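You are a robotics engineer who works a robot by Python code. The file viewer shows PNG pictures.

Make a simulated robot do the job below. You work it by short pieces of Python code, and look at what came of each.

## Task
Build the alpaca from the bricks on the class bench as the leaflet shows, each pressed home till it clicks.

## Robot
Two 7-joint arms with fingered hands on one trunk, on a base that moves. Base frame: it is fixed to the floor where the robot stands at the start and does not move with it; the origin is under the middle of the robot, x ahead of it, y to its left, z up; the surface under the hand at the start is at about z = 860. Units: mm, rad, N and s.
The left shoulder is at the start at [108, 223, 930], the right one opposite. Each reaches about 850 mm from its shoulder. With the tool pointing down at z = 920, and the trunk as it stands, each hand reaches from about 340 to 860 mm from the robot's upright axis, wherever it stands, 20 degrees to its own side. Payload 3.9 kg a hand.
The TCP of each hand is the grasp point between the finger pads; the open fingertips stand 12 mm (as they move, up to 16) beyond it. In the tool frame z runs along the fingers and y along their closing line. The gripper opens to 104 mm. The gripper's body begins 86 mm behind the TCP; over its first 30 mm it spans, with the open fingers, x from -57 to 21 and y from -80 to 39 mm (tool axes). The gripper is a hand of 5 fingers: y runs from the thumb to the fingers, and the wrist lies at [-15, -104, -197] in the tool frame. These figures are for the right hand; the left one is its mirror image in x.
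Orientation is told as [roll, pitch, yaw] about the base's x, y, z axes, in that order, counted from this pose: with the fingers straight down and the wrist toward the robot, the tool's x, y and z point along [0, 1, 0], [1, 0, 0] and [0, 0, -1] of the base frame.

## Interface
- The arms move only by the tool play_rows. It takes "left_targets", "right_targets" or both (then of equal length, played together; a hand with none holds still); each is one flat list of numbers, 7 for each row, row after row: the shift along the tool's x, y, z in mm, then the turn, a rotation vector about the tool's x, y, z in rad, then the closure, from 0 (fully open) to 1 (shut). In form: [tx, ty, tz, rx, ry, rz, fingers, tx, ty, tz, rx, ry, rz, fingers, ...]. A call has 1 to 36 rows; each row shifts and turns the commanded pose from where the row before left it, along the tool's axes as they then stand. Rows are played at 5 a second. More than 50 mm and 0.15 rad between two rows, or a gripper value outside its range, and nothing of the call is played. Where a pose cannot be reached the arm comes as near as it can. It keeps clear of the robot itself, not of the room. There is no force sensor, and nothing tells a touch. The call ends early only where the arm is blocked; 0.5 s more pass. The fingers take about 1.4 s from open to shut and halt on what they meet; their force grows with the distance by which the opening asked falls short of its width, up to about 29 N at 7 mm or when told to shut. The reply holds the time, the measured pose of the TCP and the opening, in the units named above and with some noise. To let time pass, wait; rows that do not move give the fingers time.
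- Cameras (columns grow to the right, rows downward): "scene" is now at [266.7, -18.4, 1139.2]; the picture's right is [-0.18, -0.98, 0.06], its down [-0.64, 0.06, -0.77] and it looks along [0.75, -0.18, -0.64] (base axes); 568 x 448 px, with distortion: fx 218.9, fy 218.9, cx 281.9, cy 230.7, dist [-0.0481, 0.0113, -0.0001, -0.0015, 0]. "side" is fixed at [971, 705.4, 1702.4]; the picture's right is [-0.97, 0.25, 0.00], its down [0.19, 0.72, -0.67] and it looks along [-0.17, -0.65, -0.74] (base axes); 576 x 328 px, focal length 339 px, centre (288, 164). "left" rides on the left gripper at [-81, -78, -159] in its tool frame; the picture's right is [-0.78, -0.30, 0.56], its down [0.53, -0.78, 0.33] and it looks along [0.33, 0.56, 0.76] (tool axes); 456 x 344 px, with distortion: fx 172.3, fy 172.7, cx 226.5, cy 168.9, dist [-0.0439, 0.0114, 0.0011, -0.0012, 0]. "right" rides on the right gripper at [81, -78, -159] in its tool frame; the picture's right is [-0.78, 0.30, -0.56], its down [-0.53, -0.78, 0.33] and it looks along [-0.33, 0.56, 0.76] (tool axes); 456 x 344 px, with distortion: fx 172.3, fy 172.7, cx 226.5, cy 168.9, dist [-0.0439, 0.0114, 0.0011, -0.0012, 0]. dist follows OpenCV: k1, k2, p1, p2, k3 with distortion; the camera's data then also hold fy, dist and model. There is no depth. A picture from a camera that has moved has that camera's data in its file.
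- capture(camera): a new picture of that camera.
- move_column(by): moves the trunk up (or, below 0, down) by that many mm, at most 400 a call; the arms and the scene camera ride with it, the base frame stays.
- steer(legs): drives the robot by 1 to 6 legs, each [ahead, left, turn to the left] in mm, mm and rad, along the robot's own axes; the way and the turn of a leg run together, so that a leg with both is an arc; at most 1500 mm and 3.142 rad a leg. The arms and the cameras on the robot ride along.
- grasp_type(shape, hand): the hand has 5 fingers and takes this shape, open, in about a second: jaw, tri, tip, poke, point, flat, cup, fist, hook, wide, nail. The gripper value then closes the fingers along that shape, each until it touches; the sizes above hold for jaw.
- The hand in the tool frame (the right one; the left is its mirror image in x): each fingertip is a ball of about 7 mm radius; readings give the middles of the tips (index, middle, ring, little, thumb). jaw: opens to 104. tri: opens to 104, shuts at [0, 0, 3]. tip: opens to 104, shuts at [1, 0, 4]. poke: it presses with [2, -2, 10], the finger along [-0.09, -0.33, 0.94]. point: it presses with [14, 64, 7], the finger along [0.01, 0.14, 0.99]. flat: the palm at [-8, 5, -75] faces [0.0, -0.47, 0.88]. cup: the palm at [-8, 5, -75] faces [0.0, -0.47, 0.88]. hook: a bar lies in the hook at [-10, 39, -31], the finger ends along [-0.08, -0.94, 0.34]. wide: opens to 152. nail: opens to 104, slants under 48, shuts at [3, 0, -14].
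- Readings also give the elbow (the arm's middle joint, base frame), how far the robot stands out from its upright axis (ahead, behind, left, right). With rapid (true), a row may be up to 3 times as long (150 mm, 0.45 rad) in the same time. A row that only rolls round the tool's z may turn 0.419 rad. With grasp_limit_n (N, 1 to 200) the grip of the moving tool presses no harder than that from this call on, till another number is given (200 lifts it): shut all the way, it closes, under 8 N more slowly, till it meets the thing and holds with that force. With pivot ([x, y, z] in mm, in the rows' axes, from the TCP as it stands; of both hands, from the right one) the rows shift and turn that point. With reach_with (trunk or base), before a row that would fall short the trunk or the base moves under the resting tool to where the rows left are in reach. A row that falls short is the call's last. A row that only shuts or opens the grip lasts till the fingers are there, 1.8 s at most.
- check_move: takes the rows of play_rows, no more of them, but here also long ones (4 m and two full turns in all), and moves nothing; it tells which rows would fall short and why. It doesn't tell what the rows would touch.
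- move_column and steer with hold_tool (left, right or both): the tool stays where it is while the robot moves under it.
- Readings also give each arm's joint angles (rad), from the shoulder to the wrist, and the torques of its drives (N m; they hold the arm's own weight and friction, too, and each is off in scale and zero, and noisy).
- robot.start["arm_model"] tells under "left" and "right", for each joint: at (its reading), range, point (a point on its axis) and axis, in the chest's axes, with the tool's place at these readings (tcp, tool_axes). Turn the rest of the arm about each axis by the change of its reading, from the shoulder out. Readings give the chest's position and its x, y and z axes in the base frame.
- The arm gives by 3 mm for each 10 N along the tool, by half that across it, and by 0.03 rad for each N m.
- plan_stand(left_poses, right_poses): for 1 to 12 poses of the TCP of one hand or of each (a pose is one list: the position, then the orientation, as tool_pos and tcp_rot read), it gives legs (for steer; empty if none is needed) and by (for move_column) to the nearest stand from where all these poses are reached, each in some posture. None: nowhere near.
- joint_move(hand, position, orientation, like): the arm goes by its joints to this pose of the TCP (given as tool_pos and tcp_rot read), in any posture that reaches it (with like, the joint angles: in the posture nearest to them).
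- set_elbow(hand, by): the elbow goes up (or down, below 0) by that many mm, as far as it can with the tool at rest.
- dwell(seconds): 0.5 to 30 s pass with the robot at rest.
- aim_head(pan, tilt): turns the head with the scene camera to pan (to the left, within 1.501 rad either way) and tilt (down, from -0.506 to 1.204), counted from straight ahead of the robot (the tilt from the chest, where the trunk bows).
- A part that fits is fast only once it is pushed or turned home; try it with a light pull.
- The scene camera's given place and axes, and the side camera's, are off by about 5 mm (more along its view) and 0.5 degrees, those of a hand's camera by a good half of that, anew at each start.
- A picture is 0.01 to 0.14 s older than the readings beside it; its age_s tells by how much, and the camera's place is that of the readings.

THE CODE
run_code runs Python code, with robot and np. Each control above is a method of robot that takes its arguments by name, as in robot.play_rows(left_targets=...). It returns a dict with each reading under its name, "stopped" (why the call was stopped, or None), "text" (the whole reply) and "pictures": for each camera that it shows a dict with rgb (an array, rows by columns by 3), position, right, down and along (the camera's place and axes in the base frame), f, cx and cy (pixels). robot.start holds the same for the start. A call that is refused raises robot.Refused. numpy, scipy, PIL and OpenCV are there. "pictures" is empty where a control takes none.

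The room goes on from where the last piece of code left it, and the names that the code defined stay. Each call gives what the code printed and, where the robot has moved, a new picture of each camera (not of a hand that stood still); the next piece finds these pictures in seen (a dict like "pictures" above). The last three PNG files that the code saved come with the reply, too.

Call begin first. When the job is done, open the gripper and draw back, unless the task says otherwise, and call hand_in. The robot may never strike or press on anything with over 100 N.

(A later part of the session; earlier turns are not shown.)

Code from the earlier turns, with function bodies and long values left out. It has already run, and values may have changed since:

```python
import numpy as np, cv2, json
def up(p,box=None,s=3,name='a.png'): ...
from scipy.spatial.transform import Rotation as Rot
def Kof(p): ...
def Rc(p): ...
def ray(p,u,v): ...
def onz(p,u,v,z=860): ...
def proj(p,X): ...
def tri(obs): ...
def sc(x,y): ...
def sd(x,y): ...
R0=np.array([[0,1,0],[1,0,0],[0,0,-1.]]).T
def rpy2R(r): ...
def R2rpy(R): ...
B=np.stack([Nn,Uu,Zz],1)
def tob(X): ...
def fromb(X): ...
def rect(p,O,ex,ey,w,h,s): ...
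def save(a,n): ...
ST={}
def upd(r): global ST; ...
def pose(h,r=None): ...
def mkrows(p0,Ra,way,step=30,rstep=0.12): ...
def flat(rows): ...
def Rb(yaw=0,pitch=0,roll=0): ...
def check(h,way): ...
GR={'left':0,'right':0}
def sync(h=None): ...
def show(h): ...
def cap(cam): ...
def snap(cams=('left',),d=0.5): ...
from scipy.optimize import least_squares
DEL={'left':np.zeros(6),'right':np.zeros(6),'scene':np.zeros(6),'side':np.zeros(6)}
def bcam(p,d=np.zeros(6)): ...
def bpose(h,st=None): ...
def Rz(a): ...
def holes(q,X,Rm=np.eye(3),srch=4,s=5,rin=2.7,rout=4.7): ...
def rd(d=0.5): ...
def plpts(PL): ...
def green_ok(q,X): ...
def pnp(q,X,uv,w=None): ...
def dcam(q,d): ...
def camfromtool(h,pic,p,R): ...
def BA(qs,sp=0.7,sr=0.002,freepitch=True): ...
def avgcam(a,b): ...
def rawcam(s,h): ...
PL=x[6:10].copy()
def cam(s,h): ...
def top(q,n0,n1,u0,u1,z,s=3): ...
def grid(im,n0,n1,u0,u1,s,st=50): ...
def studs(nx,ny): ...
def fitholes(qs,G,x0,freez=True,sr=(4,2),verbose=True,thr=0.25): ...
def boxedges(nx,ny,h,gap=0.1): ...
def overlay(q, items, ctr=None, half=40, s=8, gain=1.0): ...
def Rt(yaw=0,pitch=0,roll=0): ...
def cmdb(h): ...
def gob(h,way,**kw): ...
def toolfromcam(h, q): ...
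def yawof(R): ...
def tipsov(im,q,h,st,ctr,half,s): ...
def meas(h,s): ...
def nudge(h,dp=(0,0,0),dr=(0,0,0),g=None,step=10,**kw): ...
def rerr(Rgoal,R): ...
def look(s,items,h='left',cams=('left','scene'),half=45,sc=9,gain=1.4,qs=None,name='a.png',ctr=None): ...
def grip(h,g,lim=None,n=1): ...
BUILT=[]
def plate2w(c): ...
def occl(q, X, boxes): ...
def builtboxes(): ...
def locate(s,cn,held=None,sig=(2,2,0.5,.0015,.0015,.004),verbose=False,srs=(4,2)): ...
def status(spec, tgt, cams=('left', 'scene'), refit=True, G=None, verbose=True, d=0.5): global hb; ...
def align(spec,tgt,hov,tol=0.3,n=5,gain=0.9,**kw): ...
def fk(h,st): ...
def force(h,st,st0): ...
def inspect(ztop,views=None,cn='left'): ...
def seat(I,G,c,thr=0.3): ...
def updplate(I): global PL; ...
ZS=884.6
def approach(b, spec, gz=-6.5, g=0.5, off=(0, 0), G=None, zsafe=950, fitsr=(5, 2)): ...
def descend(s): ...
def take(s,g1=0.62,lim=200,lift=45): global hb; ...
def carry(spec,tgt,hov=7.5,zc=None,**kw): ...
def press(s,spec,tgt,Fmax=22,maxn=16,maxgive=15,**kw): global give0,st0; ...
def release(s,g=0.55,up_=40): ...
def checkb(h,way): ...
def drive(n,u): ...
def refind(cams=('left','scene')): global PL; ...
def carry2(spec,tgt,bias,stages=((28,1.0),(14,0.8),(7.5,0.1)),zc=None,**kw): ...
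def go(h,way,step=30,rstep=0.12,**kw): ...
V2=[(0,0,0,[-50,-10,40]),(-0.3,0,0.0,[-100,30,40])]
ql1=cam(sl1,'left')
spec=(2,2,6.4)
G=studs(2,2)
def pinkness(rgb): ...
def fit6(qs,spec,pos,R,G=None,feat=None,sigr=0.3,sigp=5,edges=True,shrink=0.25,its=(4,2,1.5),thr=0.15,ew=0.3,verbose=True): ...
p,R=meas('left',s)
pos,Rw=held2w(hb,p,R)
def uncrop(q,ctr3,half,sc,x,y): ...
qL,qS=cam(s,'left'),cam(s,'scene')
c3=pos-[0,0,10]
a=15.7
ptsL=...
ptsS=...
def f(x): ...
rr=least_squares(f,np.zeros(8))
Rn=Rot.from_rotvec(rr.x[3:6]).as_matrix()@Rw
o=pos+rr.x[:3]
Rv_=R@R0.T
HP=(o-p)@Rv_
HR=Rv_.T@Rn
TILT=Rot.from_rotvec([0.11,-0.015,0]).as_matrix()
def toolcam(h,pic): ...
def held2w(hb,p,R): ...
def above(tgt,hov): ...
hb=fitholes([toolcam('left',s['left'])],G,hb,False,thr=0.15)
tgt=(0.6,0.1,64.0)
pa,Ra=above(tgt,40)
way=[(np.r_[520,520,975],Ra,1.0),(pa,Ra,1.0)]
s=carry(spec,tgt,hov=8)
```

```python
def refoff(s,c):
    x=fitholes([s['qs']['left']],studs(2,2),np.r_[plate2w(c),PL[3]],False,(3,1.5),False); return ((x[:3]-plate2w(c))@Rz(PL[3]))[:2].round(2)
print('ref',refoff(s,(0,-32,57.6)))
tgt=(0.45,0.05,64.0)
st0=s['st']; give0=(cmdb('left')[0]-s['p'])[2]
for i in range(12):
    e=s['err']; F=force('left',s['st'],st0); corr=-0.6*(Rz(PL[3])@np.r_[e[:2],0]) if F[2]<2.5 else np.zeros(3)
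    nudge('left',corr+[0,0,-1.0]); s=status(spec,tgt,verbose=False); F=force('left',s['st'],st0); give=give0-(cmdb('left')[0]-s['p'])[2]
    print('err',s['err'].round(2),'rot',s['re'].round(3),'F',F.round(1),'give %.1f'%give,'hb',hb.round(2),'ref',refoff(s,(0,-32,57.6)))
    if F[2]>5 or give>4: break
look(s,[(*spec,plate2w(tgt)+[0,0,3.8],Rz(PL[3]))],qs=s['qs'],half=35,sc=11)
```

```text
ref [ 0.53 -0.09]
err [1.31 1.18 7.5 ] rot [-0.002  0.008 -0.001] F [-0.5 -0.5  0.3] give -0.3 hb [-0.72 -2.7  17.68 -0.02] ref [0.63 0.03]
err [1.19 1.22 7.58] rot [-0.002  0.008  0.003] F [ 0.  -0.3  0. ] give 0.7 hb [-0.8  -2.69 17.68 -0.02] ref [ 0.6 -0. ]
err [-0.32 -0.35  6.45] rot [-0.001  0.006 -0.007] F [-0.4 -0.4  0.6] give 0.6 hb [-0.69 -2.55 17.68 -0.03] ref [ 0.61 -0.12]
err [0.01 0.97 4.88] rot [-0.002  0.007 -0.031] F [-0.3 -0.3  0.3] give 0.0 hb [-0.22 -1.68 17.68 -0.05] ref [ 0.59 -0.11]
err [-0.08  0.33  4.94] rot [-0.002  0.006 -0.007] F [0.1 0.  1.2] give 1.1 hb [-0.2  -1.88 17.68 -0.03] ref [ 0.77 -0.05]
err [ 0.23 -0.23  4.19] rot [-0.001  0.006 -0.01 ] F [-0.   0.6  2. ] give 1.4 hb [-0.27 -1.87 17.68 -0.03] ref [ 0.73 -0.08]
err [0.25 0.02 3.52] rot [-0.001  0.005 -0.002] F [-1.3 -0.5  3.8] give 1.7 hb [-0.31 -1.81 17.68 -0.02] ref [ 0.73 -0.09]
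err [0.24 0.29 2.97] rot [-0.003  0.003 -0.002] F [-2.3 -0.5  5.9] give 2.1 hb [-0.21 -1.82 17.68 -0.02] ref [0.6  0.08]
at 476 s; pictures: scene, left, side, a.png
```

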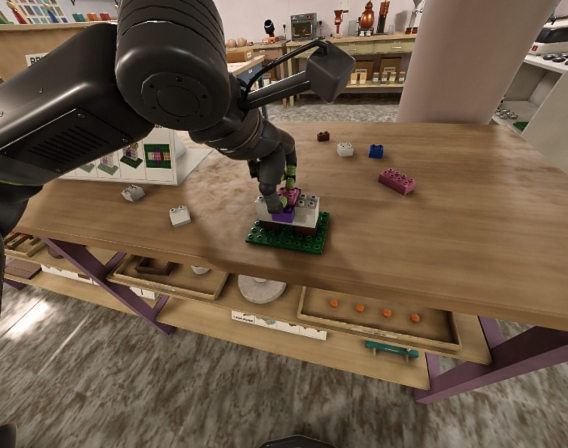

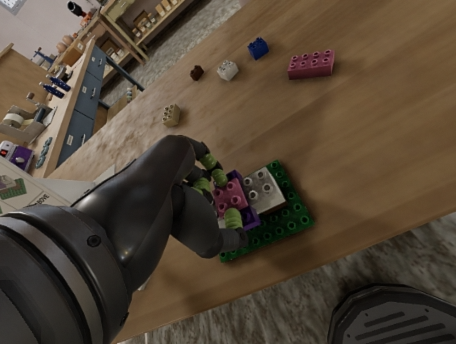

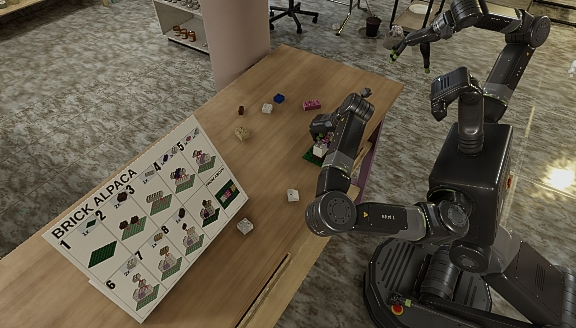

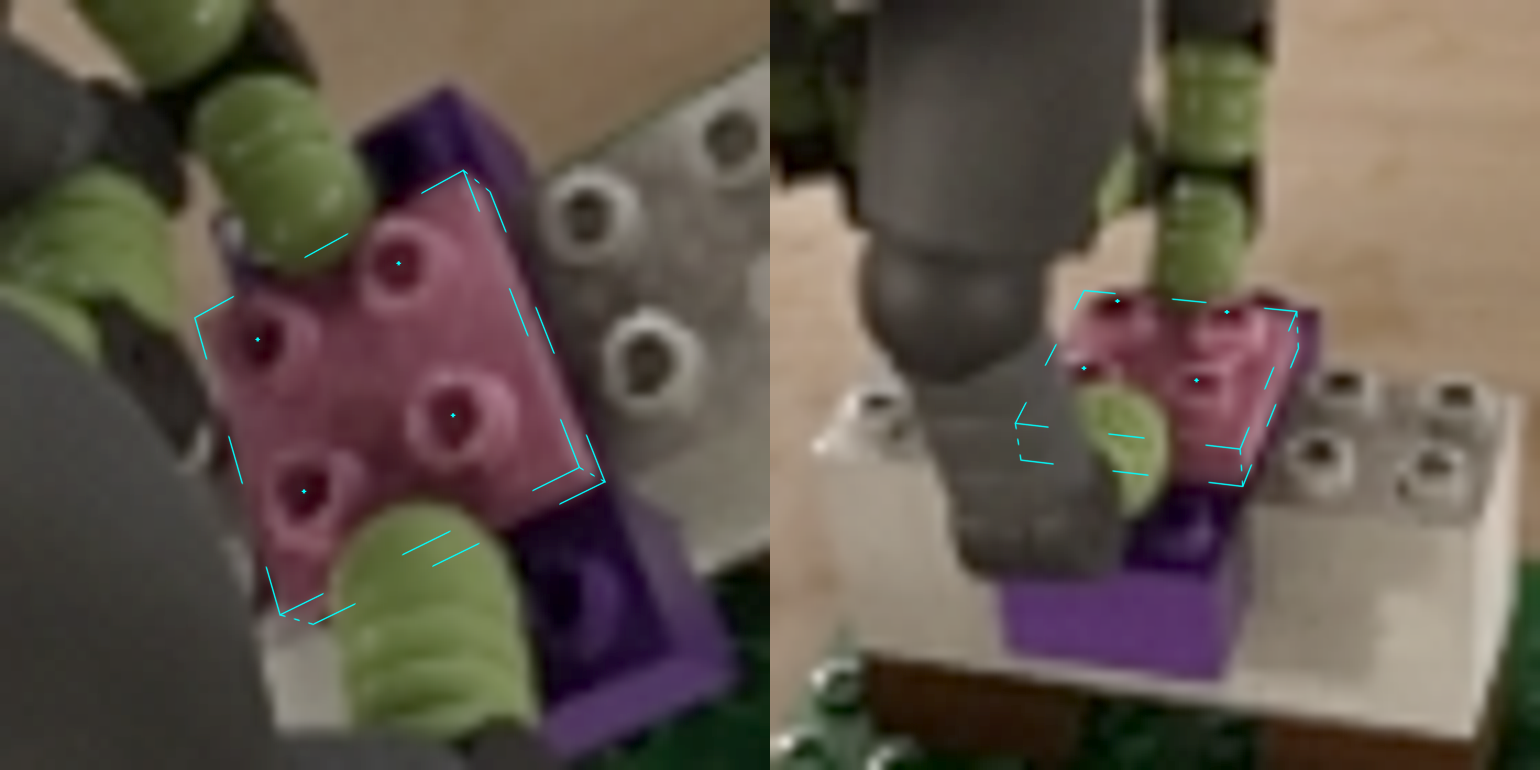

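```python
nudge('left',(0,0,1.8)); s=status(spec,tgt); print(force('left',s['st'],st0))
grip('left',0.62); rd(); nudge('left',(0,0,8),step=3); nudge('left',(0,0,30),step=10)
TILT=np.eye(3)
BUILT.append((2,2,6.4,0,0,64.0))
gob('left',[(plate2w([10,60,110]),Rt(PL[3]),0.62)])
r=upd(robot.grasp_type(shape='tri',hand='left')); GR['left']=0
I=inspect(64,views=V2); updplate(I); I2=I
for s_ in I: s_['q']=locate(s_,'left' if 'left' in s_ else 'scene')[0]
seat(I,studs(2,2),(0,0,67),0.15); seat(I,studs(2,2),(0,-32,57.6))
save(np.hstack([overlay(s_['q'],[(2,2,6.4,plate2w((0.6,0,67.5)),Rz(PL[3]))],None,28,10,1.3) for s_ in I]),'a.png')
```

```text
err [0.16 0.19 2.98] rot [-0.001  0.005  0.002] | n 13 e [1.2 0.4 0.4] | dh [-0.04  0.14 -0.    0.  ] | cmd-meas [-1.5  0.5  2.7]
[-0.754  0.845  3.632]
left studs 13 inl 13 e [-2.404  0.391  0.001] [-0.146 -0.018  2.096]
left studs 17 inl 17 e [-1.907  0.18  -0.253] [-0.411  0.603  2.422]
scene studs 13 inl 13 e [-1.597  0.057 -0.954] [-0.254 -0.411  3.838]
plate [492.902 440.157 871.838  -0.057] moved [ 2.1 -0.2] -0.003
seat (0, 0, 67) [ 0.85  0.25 -0.44] 0.007
seat (0, -32, 57.6) [ 0.79  0.05 -0.31] 0.008
at 487 s; pictures: scene, left, side, a.png
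```

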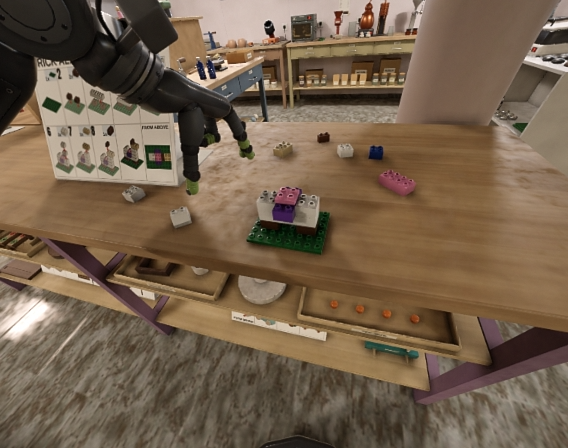

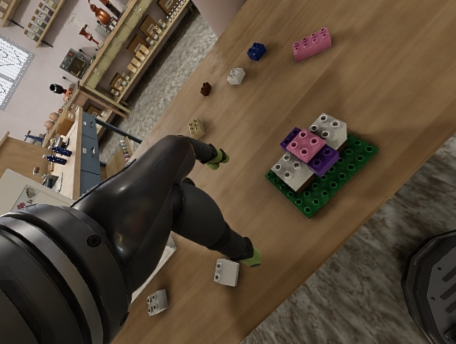

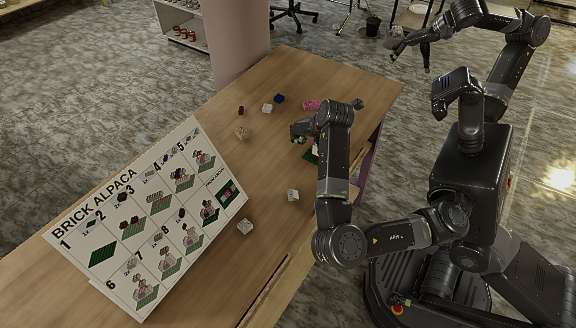

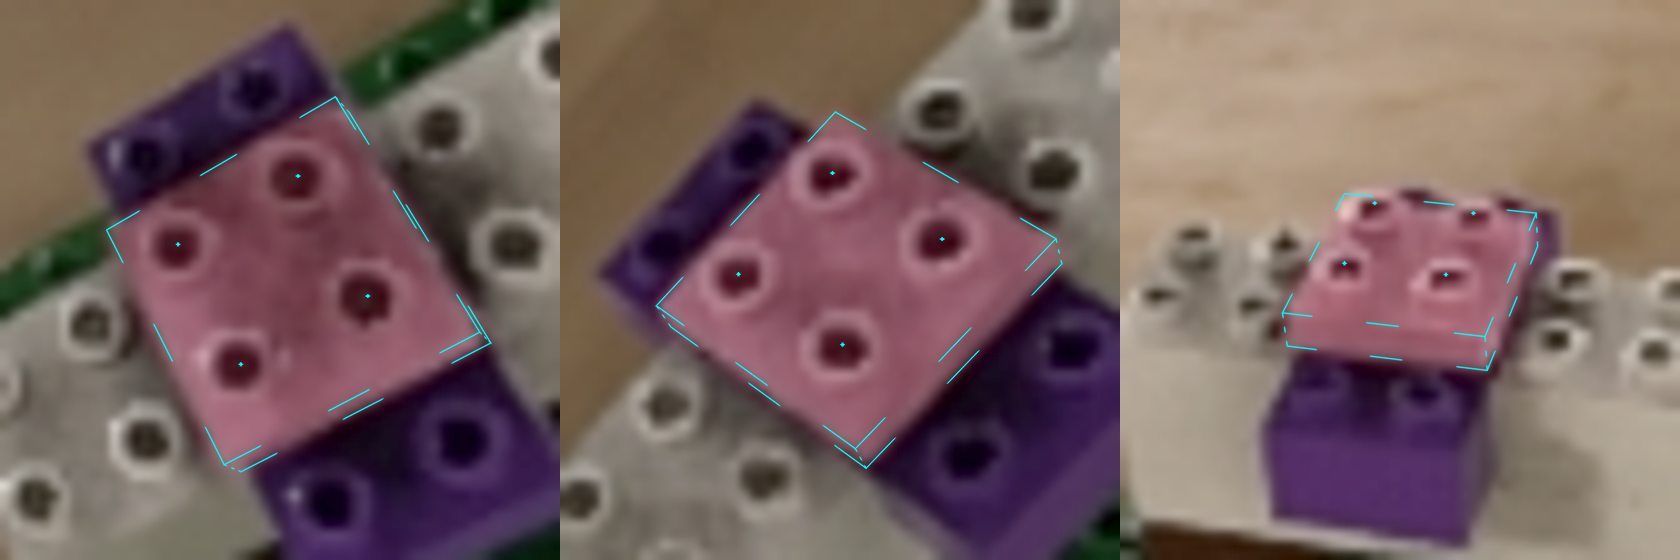

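```python
def tipstat(cams=('left','scene')):
    s=snap(cams); q,e,n=locate(s,'left'); s['p'],s['R']=toolfromcam('left',q); s['qs']={'left':q}; s['n']=n
    if 'scene' in cams: s['qs']['scene']=locate(s,'scene',sig=(2,2,1,.002,.002,.003))[0]
    s['loc']=(s['p']-PL[:3])@Rz(PL[3]); return s
def tippress(c,Fmax=20,yaw=0.0,maxgive=14,clear=30):
    # c: plate coords of the point to press (stud top level)
    grip('left',1.0,8); c=np.array(c,float); p0,R_=cmdb('left'); R1=Rt(PL[3]+yaw); z=max(p0[2],PL[2]+c[2]+11+clear)
    gob('left',[(np.r_[p0[:2],z],R_,1),(np.r_[plate2w(c)[:2],z],R1,1),(plate2w(c)+[0,0,11+14],R1,1)],step=20)
    for hov in (8,4):
        s=tipstat(); nudge('left',-0.9*Rz(PL[3])@(s['loc']-c-[0,0,11+hov]),rerr(R1,s['R']))
    s=tipstat(); st0=s['st']; g0=(cmdb('left')[0]-s['p'])[2]; print(ST['left_fingertips'])
    for i in range(16):
        nudge('left',(0,0,-1.8)); s=tipstat(('left',)); F=force('left',s['st'],st0); give=g0-(cmdb('left')[0]-s['p'])[2]
        print((s['loc']-c-[0,0,11]).round(1),'F',F.round(1),'give %.1f'%give,ST['left_fingertips'][0],ST['left_fingertips'][4])
        if F[2]>Fmax or give>maxgive: break
    s=tipstat(); s['give']=give; return s
s=tippress((-1,0,66.9))
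look(s,[(2,2,6.4,plate2w((0.6,0,64)),Rz(PL[3]))],qs=s['qs'],half=35,sc=11)
```

```text
[[-8.0, 2.7, 4.1], [8.6, 1.6, 2.3], [24.4, -3.5, -64.9], [36.5, -5.8, -69.9], [-0.3, -5.0, 1.9]]
[ 0.3 -0.8  2.4] F [-0.1  0.4  0.1] give 0.2 [-8.0, 2.7, 4.1] [-0.3, -5.0, 1.9]
[ 0.  -0.6  0.2] F [ 0.1  0.1 -0.6] give -0.2 [-8.0, 2.7, 4.1] [-0.3, -5.0, 1.9]
[-0.4 -0.4 -0.6] F [-0.6  0.1  2.3] give 0.8 [-8.0, 2.7, 4.1] [-0.3, -5.0, 1.9]
[-0.7 -1.  -1.6] F [-1.4  0.3  4.2] give 1.6 [-7.8, 2.6, 4.0] [-0.3, -5.0, 1.9]
[-1.  -1.4 -2.4] F [-1.8 -0.2  6. ] give 2.6 [-7.8, 2.6, 4.0] [-0.3, -5.0, 1.9]
[-1.5 -1.4 -2.6] F [-0.6  0.2  7.3] give 4.2 [-7.8, 2.6, 4.0] [-0.8, -3.9, 1.9]
[-1.3 -1.6 -2.9] F [-2.7  1.5 11.4] give 5.7 [-7.8, 2.6, 4.0] [0.2, -4.5, 1.9]
[-1.4 -1.3 -3.7] F [-2.9  1.3 14.3] give 6.7 [-7.8, 2.6, 4.0] [-0.4, -3.8, 2.3]
[-1.2 -1.3 -3.8] F [-5.1  2.5 16.9] give 8.4 [-8.1, 1.6, 3.0] [0.7, -5.4, 2.1]
[-1.5 -1.4 -4.1] F [-3.3  2.8 19.6] give 9.9 [-7.6, 1.7, 3.6] [0.5, -4.5, 2.5]
[-2.  -1.6 -4. ] F [-3.2  3.1 23.2] give 11.8 [-7.6, 1.7, 3.6] [0.5, -4.5, 2.5]
at 508 s; pictures: scene, left, side, a.png
```

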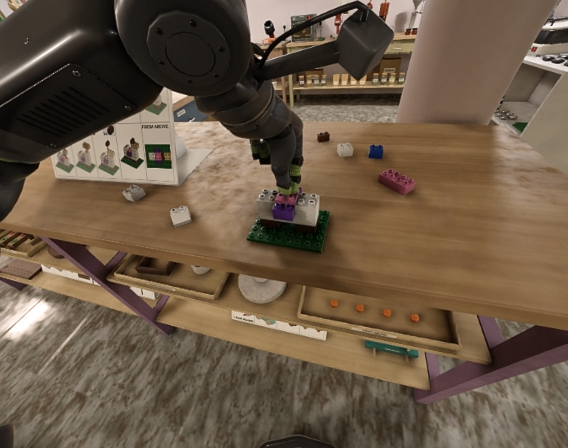

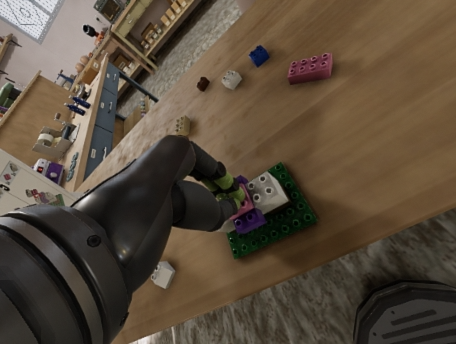

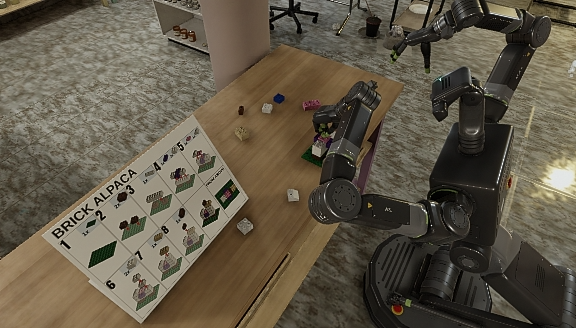

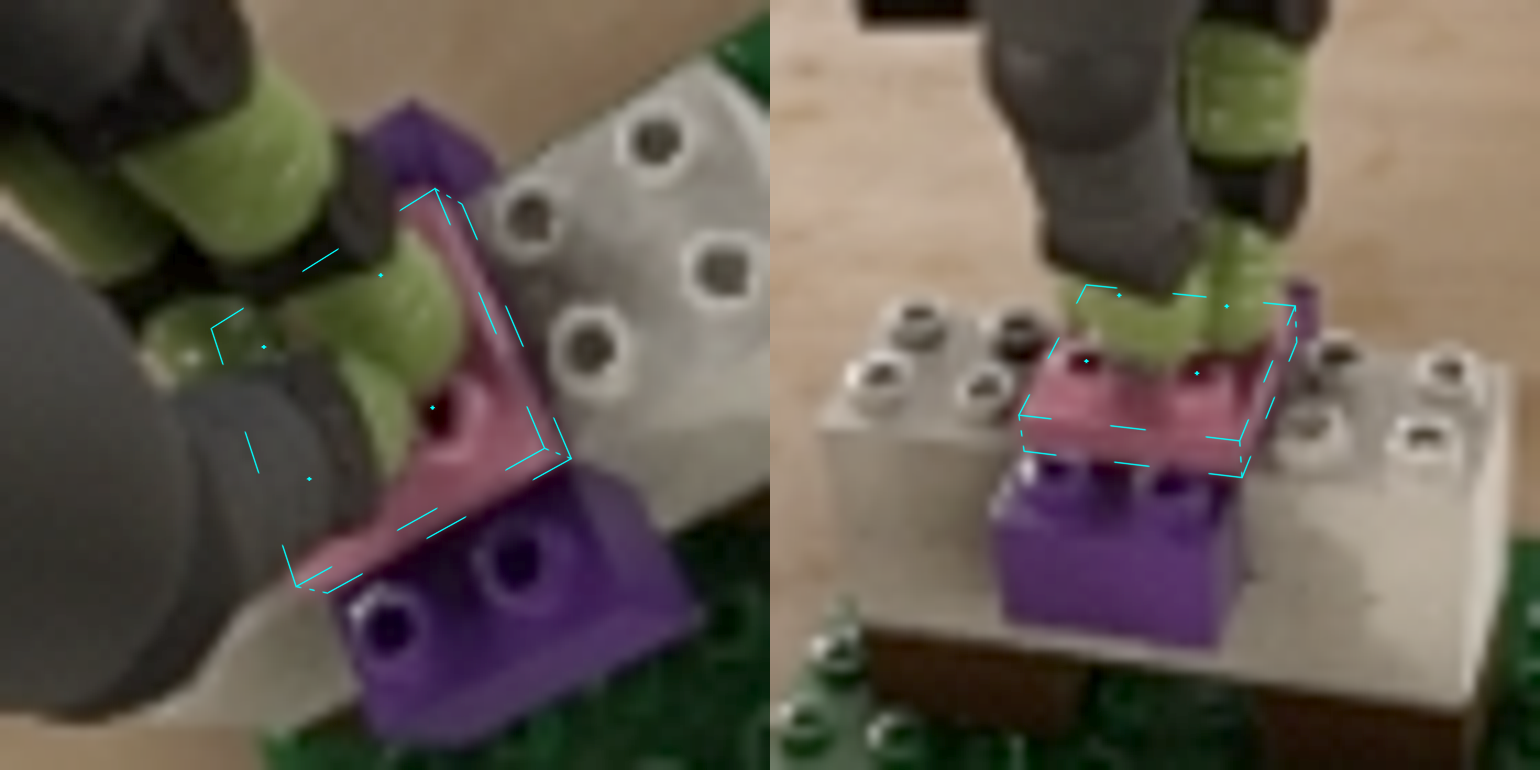

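```python
nudge('left',(0,0,14),step=4); nudge('left',(0,0,25),step=12); grip('left',0.55)
V3=V2+[(0.3,0,0,[-90,60,45])]
I=inspect(64,views=V3); updplate(I)
for s_ in I: s_['q']=locate(s_,'left' if 'left' in s_ else 'scene')[0]
seat(I,studs(2,2),(0,0,64),0.15); seat(I,studs(2,2),(0,-32,57.6)); seat(I,studs(2,2),(0,32,57.6))
save(np.hstack([overlay(s_['q'],[(2,2,6.4,plate2w((0.6,0,64)),Rz(PL[3]))],None,24,9,1.3) for s_ in I]),'a.png')
```

```text
left studs 13 inl 13 e [-1.81   0.227  0.282] [-0.222  0.064 -0.935]
left studs 17 inl 17 e [-0.963 -1.197 -0.336] [-0.115  0.551 -1.353]
left studs 16 inl 16 e [-2.089  0.748  0.148] [ 0.108  0.016 -3.739]
scene studs 12 inl 12 e [-2.265 -0.528  0.168] [-0.135 -0.851  1.167]
plate [494.675 440.343 871.838  -0.056] moved [1.8 0.2] 0.001
seat (0, 0, 64) [-0.07  0.27  1.32] 0.006
seat (0, -32, 57.6) [ 0.73  0.19 -0.2 ] 0.007
seat (0, 32, 57.6) [ 0.8   0.4  -0.42] 0.001
at 518 s; pictures: scene, left, side, a.png
```

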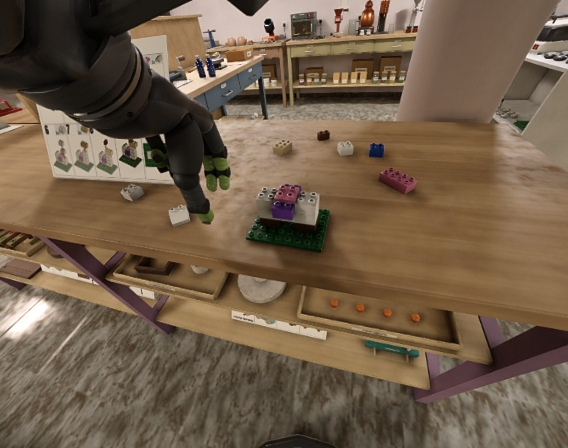

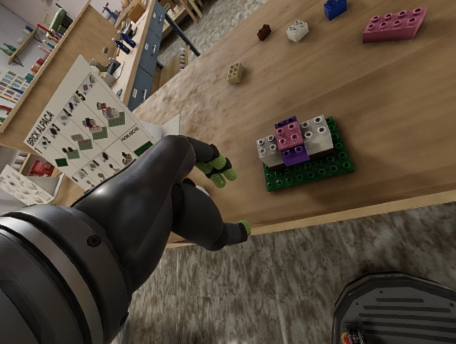

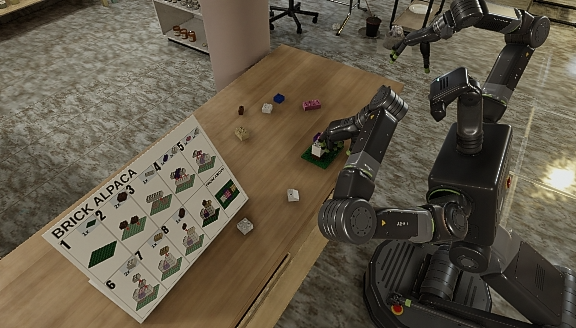

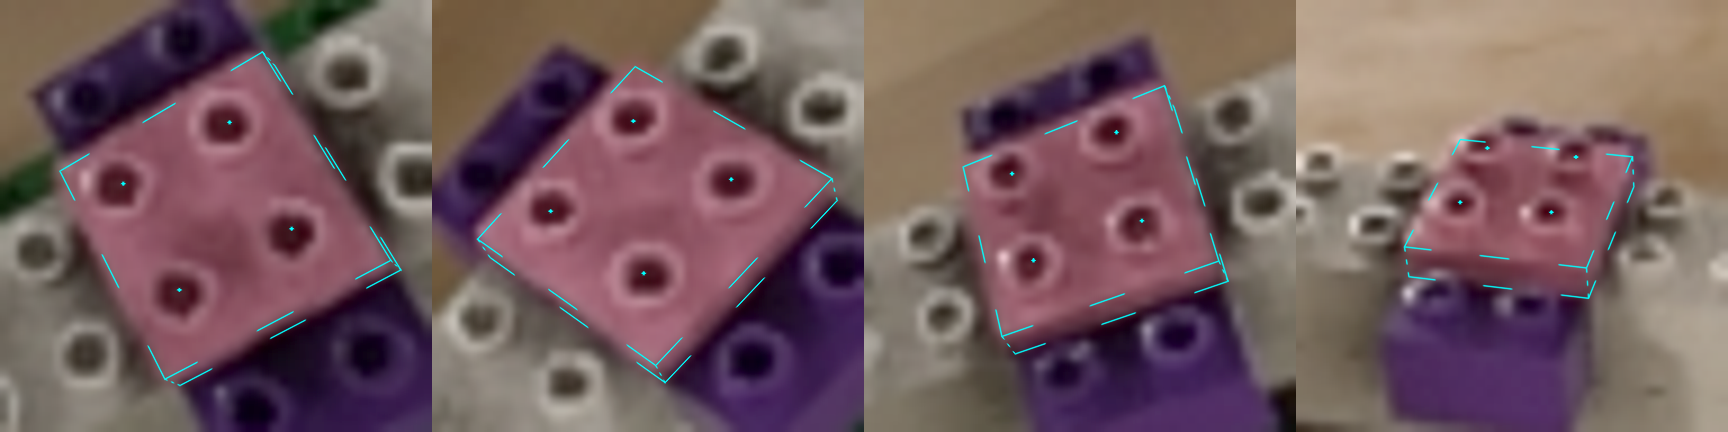

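```python
def tilt(I,c,spec=(2,2,6.4),G=None):
    pos,R=fit6([s_['q'] for s_ in I],spec,plate2w(c),Rz(PL[3]),G=G,edges=False,its=(3,2,1.5),verbose=False)
    print('tilt',c,((pos-plate2w(c))@Rz(PL[3])).round(2),Rot.from_matrix(Rz(PL[3]).T@R).as_rotvec().round(3)); return pos,R
ps,Rp=tilt(I,(0,0,64)); tilt(I,(0,-32,57.6)); tilt(I,(0,32,57.6))
save(np.hstack([overlay(s_['q'],[(2,2,6.4,ps,Rp)],None,24,9,1.3) for s_ in I]),'a.png')
```

```text
tilt (0, 0, 64) [0.01 0.3  1.  ] [-0.009 -0.084 -0.001]
tilt (0, -32, 57.6) [ 0.74  0.19 -0.23] [ 0.008 -0.015  0.009]
tilt (0, 32, 57.6) [ 0.8   0.39 -0.43] [ 0.003 -0.     0.002]
at 518 s; pictures: a.png
```

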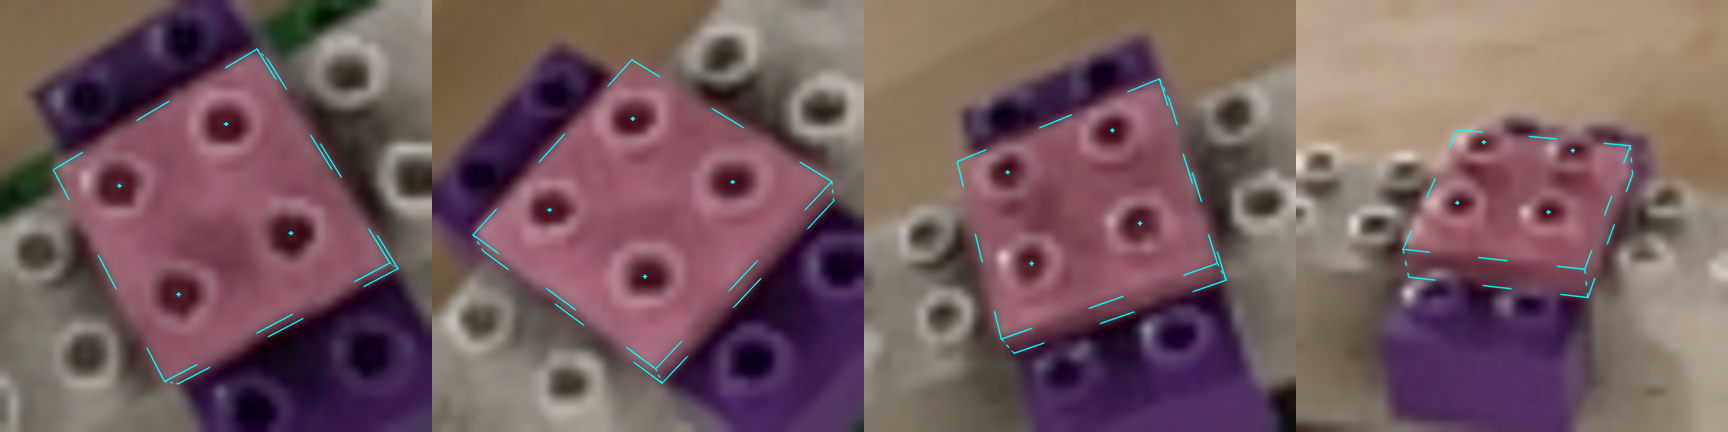

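```python
s=tippress((8.5,0.8,66.0),Fmax=21)
nudge('left',(0,0,14),step=4); nudge('left',(0,0,25),step=12); grip('left',0.55)
def check3(ztop,views=None):
    I=inspect(ztop,views=views or V3); updplate(I)
    for s_ in I: s_['q']=locate(s_,'left' if 'left' in s_ else 'scene')[0]
    return I
I=check3(64); ps,Rp=tilt(I,(0,0,64)); tilt(I,(0,-32,57.6)); tilt(I,(0,32,57.6))
save(np.hstack([overlay(s_['q'],[(2,2,6.4,ps,Rp)],None,24,9,1.3) for s_ in I]),'a.png')
```

```text
[[-8.1, 4.4, 4.5], [9.1, 2.6, 3.9], [25.2, -3.5, -65.8], [37.5, -5.4, -70.0], [-0.3, -3.1, 2.5]]
[0.3 0.2 2.2] F [ 0.4 -0.   0. ] give 0.7 [-8.1, 4.4, 4.5] [-0.3, -3.1, 2.5]
[ 0.2 -0.1 -0.2] F [ 0.1  0.3 -0.3] give 0.1 [-8.1, 4.4, 4.5] [-0.3, -3.1, 2.5]
[ 0.2  0.1 -0.9] F [0.3 0.1 3.1] give 1.2 [-8.1, 4.4, 4.5] [-0.3, -3.1, 2.5]
[ 0.6  0.  -1.5] F [ 0.3 -0.2  4.2] give 2.4 [-8.1, 4.4, 4.5] [-0.3, -3.1, 2.5]
[ 1.   0.2 -3. ] F [ 1.3 -0.1  6.1] give 2.7 [-8.1, 4.4, 4.5] [-0.3, -3.1, 2.5]
[ 1.3  0.3 -3.6] F [1.9 0.2 7.1] give 3.9 [-8.1, 4.4, 4.5] [-0.3, -3.1, 2.5]
[ 1.5  0.1 -3.6] F [ 0.7  0.3 10. ] give 5.7 [-8.1, 4.4, 4.5] [-0.3, -3.1, 2.5]
[ 1.9  0.3 -4. ] F [-1.4  0.4 13.1] give 7.1 [-8.1, 4.4, 4.5] [0.1, -3.6, 3.6]
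[ 2.2  0.5 -4.7] F [ 1.6 -0.9 14.7] give 8.2 [-8.1, 4.4, 4.5] [-1.1, -3.9, 3.1]
[ 1.7  0.3 -5.1] F [ 3.  -0.8 17.5] give 9.6 [-8.1, 4.4, 4.5] [-1.1, -3.9, 3.1]
[ 1.6  0.1 -5.4] F [ 3.7 -0.4 19.2] give 11.1 [-8.1, 4.4, 4.5] [-1.1, -3.9, 3.1]
[ 2.2  0.1 -6. ] F [ 2.   0.8 20.7] give 12.3 [-8.1, 4.4, 4.5] [-1.1, -3.9, 3.1]
[ 2.   0.  -6.3] F [ 3.1  0.2 22.9] give 13.8 [-8.1, 4.4, 4.5] [-1.1, -3.9, 3.1]
left studs 13 inl 13 e [-0.054  0.719  0.326] [ 0.21   0.037 -0.807]
left studs 17 inl 17 e [ 0.636 -1.234  0.016] [-0.551  0.633  0.619]
left studs 17 inl 16 e [ 0.809 -0.481 -0.386] [-0.21  -0.11  -1.312]
scene studs 14 inl 13 e [ 0.039 -0.469 -0.041] [-0.101 -0.592 -0.094]
plate [494.322 440.711 871.838  -0.055] moved [-0.4  0.4] 0.0
tilt (0, 0, 64) [ 0.59  0.23 -0.37] [ 0.    -0.002  0.   ]
tilt (0, -32, 57.6) [ 0.57  0.15 -0.13] [ 0.017 -0.001  0.007]
tilt (0, 32, 57.6) [ 0.55  0.21 -0.09] [-0.012 -0.015 -0.002]
at 550 s; pictures: scene, side, a.png
```

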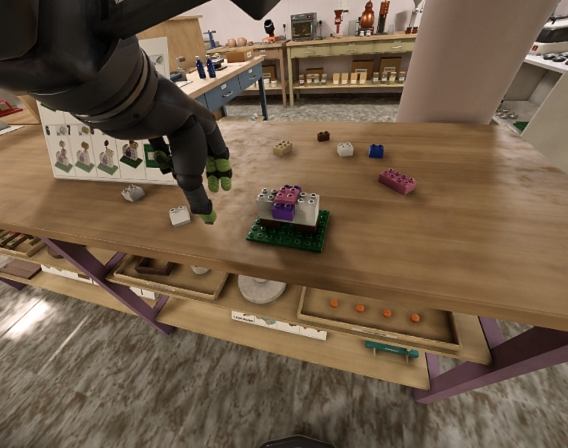

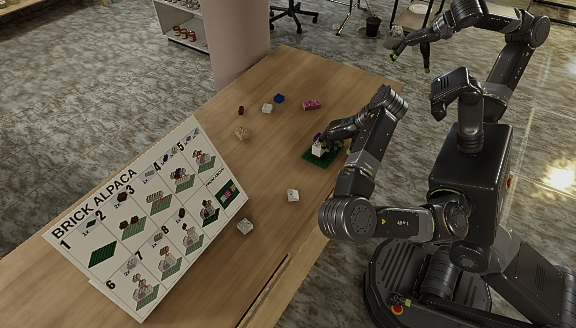

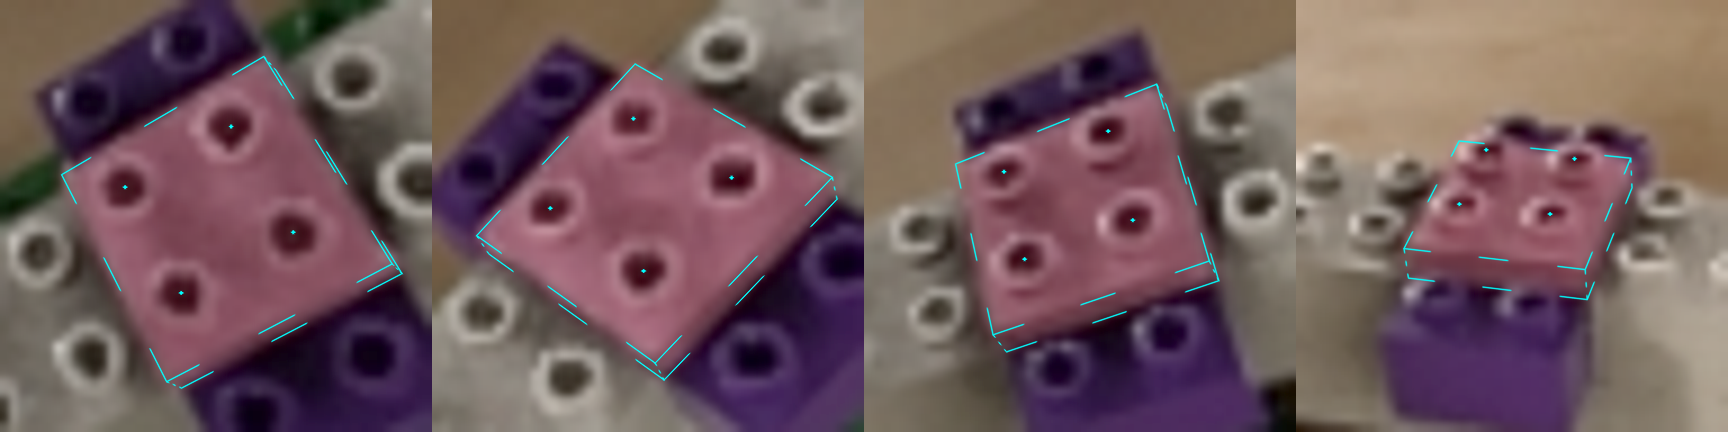

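```python
GS=np.array([[8,-8,0],[-8,-8,0.]])
sl=fitholes([ql1],GS,[481.5,655,ZS,2.246],False)
for y1 in (1.5,1.8,2.0,2.246):
    way=[(np.array([481,600,990.]),Rt(0.5),0.55),(np.array([481,655,960.]),Rt(1.2),0.55),(np.array([481,655,930.]),Rt(y1),0.55),(np.array([481,655,878.]),Rt(y1),0.55)]
    print(y1,checkb('left',way).split('\n')[0])
print([l for l in ST['text'].split('\n') if 'allow' in l or 'joint angles' in l])
P_=lambda p,R:list(map(float,fromb(p)))+list(map(float,R2rpy(B@R)))
print(robot.plan_stand(left_poses=[P_([481,655,878],Rt(2.246)),P_([481,655,930],Rt(2.246))])['text'])
```

```text
fit [481.302 655.342 884.6     2.218] n 2 med res 0.02
1.5 every row is in reach
1.8 every row is in reach
2.0 every row is in reach
2.246 every row is in reach
['left_joint angles: [2.573, 0.789, -1.361, 2.121, 1.662, -1.894, 1.531]', 'right_joint angles: [0.459, 2.342, 0.85, 1.96, 2.218, -1.454, 0.867]']
legs: []
by: 0.0
at 550 s; pictures: scene, side
```

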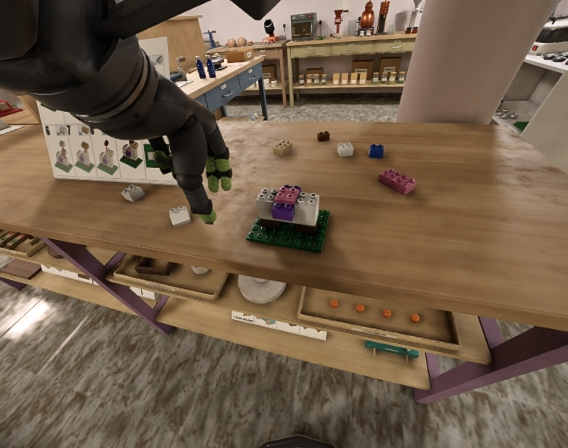

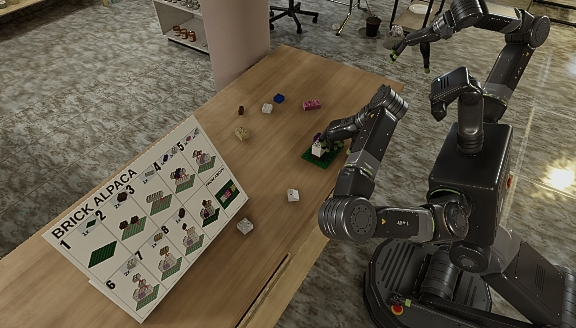

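```python
spec=(2,2,19.2); G=GS
gob('left',[(np.array([481,610,995.]),Rt(0.5),0.5),(np.array([478,640,975.]),Rt(1.2),0.5),(np.array([481,655,945.]),Rt(2.23),0.5)],rstep=0.1)
print(tob(ST['left_elbow']),ST['left_joint angles'])
s=approach(sl,spec,gz=-8.5,off=(0,-3),G=G,zsafe=930)
s2=snap(('left','scene')); look(s2,[(*spec,s['b'][:3],Rz(s['b'][3]))],half=35,sc=11)
```

```text
[ 259.63   695.262 1169.7  ] [2.897, 0.442, -2.506, 1.442, 2.201, -2.016, 2.69]
fit [482.68  655.451 884.6     2.209] n 2 med res 0.03
fit [482.765 655.01  884.6     2.246] n 2 med res 0.07
over [ 0.8 -0.4 23.5] [-0.005  0.004  2.209]
at 559 s; pictures: scene, left, side, a.png
```

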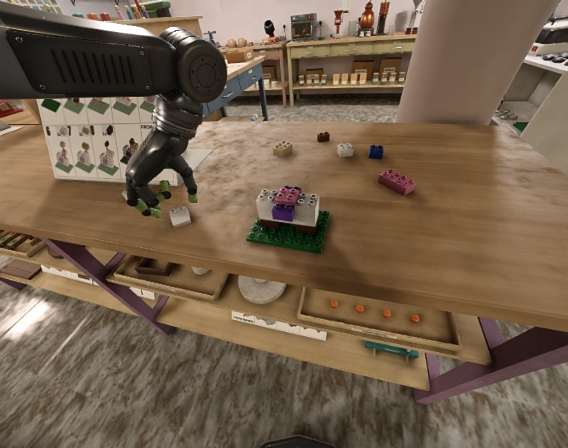

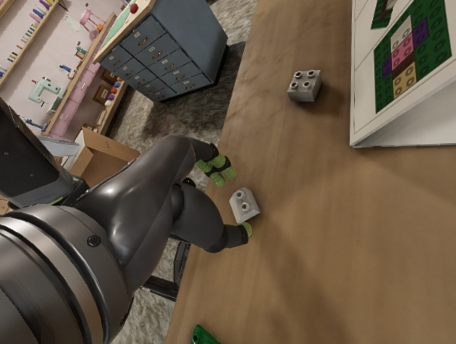

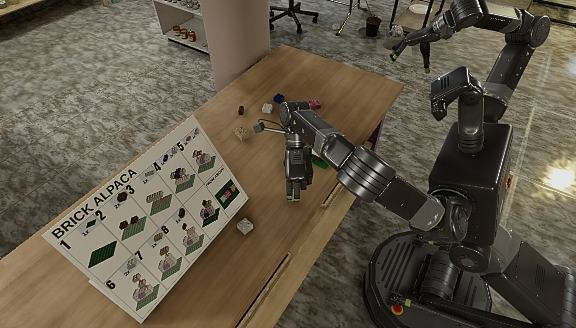

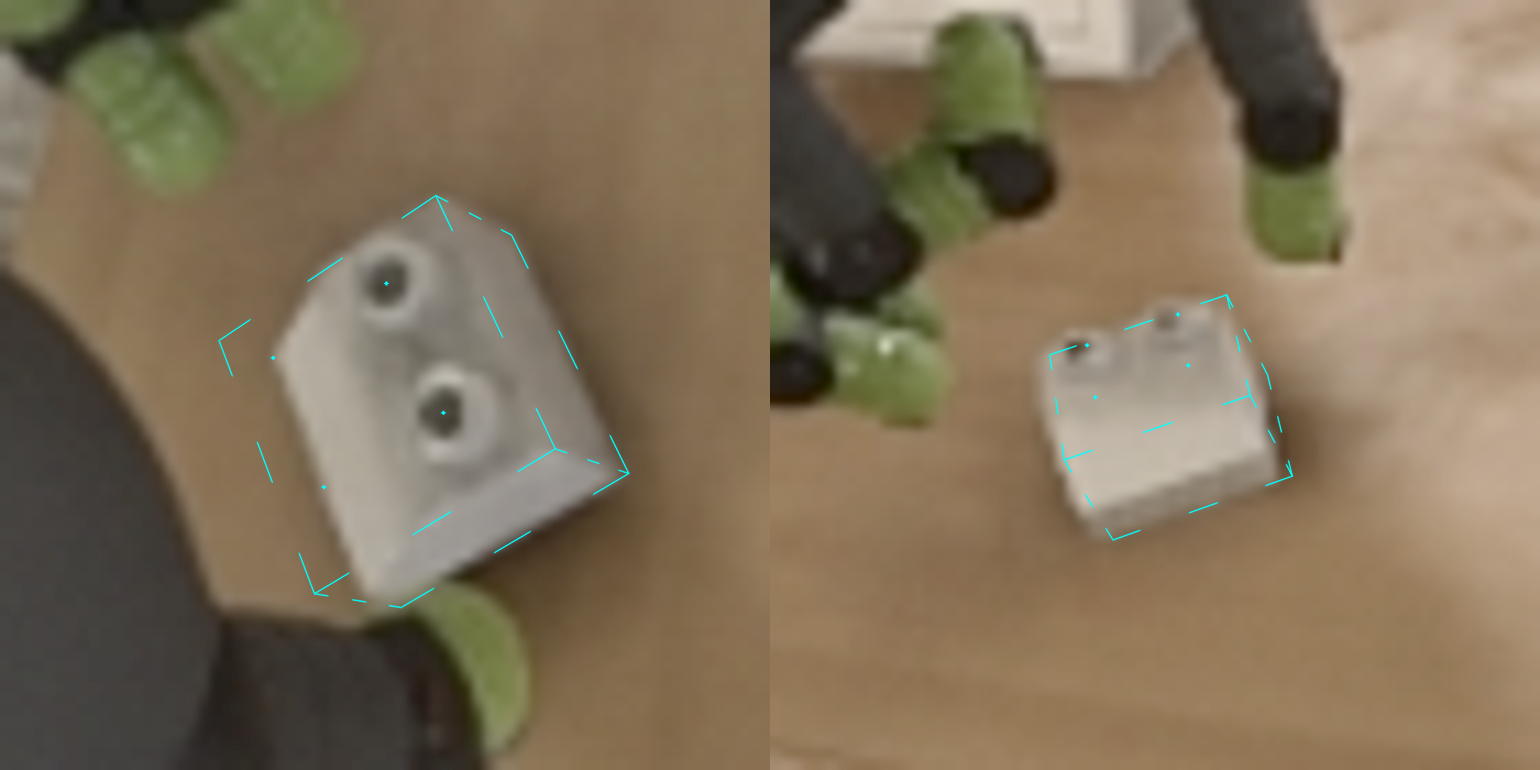

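```python
s['b'][3]=2.225
s=descend(s); take(s,lim=15,lift=50)
```

```text
at [-1.5 -0.   1.4] [ 0.004 -0.002  0.012]
at [ 1.6 -0.2  0.9] [ 0.003 -0.002 -0.002]
at [-0.2 -0.  -0.8] [ 0.004 -0.002  0.01 ]
hb [-0.006  2.883  9.248 -0.01 ]
fit [-0.542  3.047  9.248 -0.017] n 2 med res 0.08
fit [-0.705  2.912  9.248 -0.027] n 2 med res 0.06
fit [-1.119  2.598  9.248  0.02 ] n 2 med res 0.0
26.4 [[-8.6, 19.1, 3.8], [9.7, 18.3, 3.4], [26.1, -4.3, -65.9], [36.8, -4.8, -70.5], [-0.6, -22.1, 3.1]]
at 570 s; pictures: scene, left, side, a.png, b.png
```

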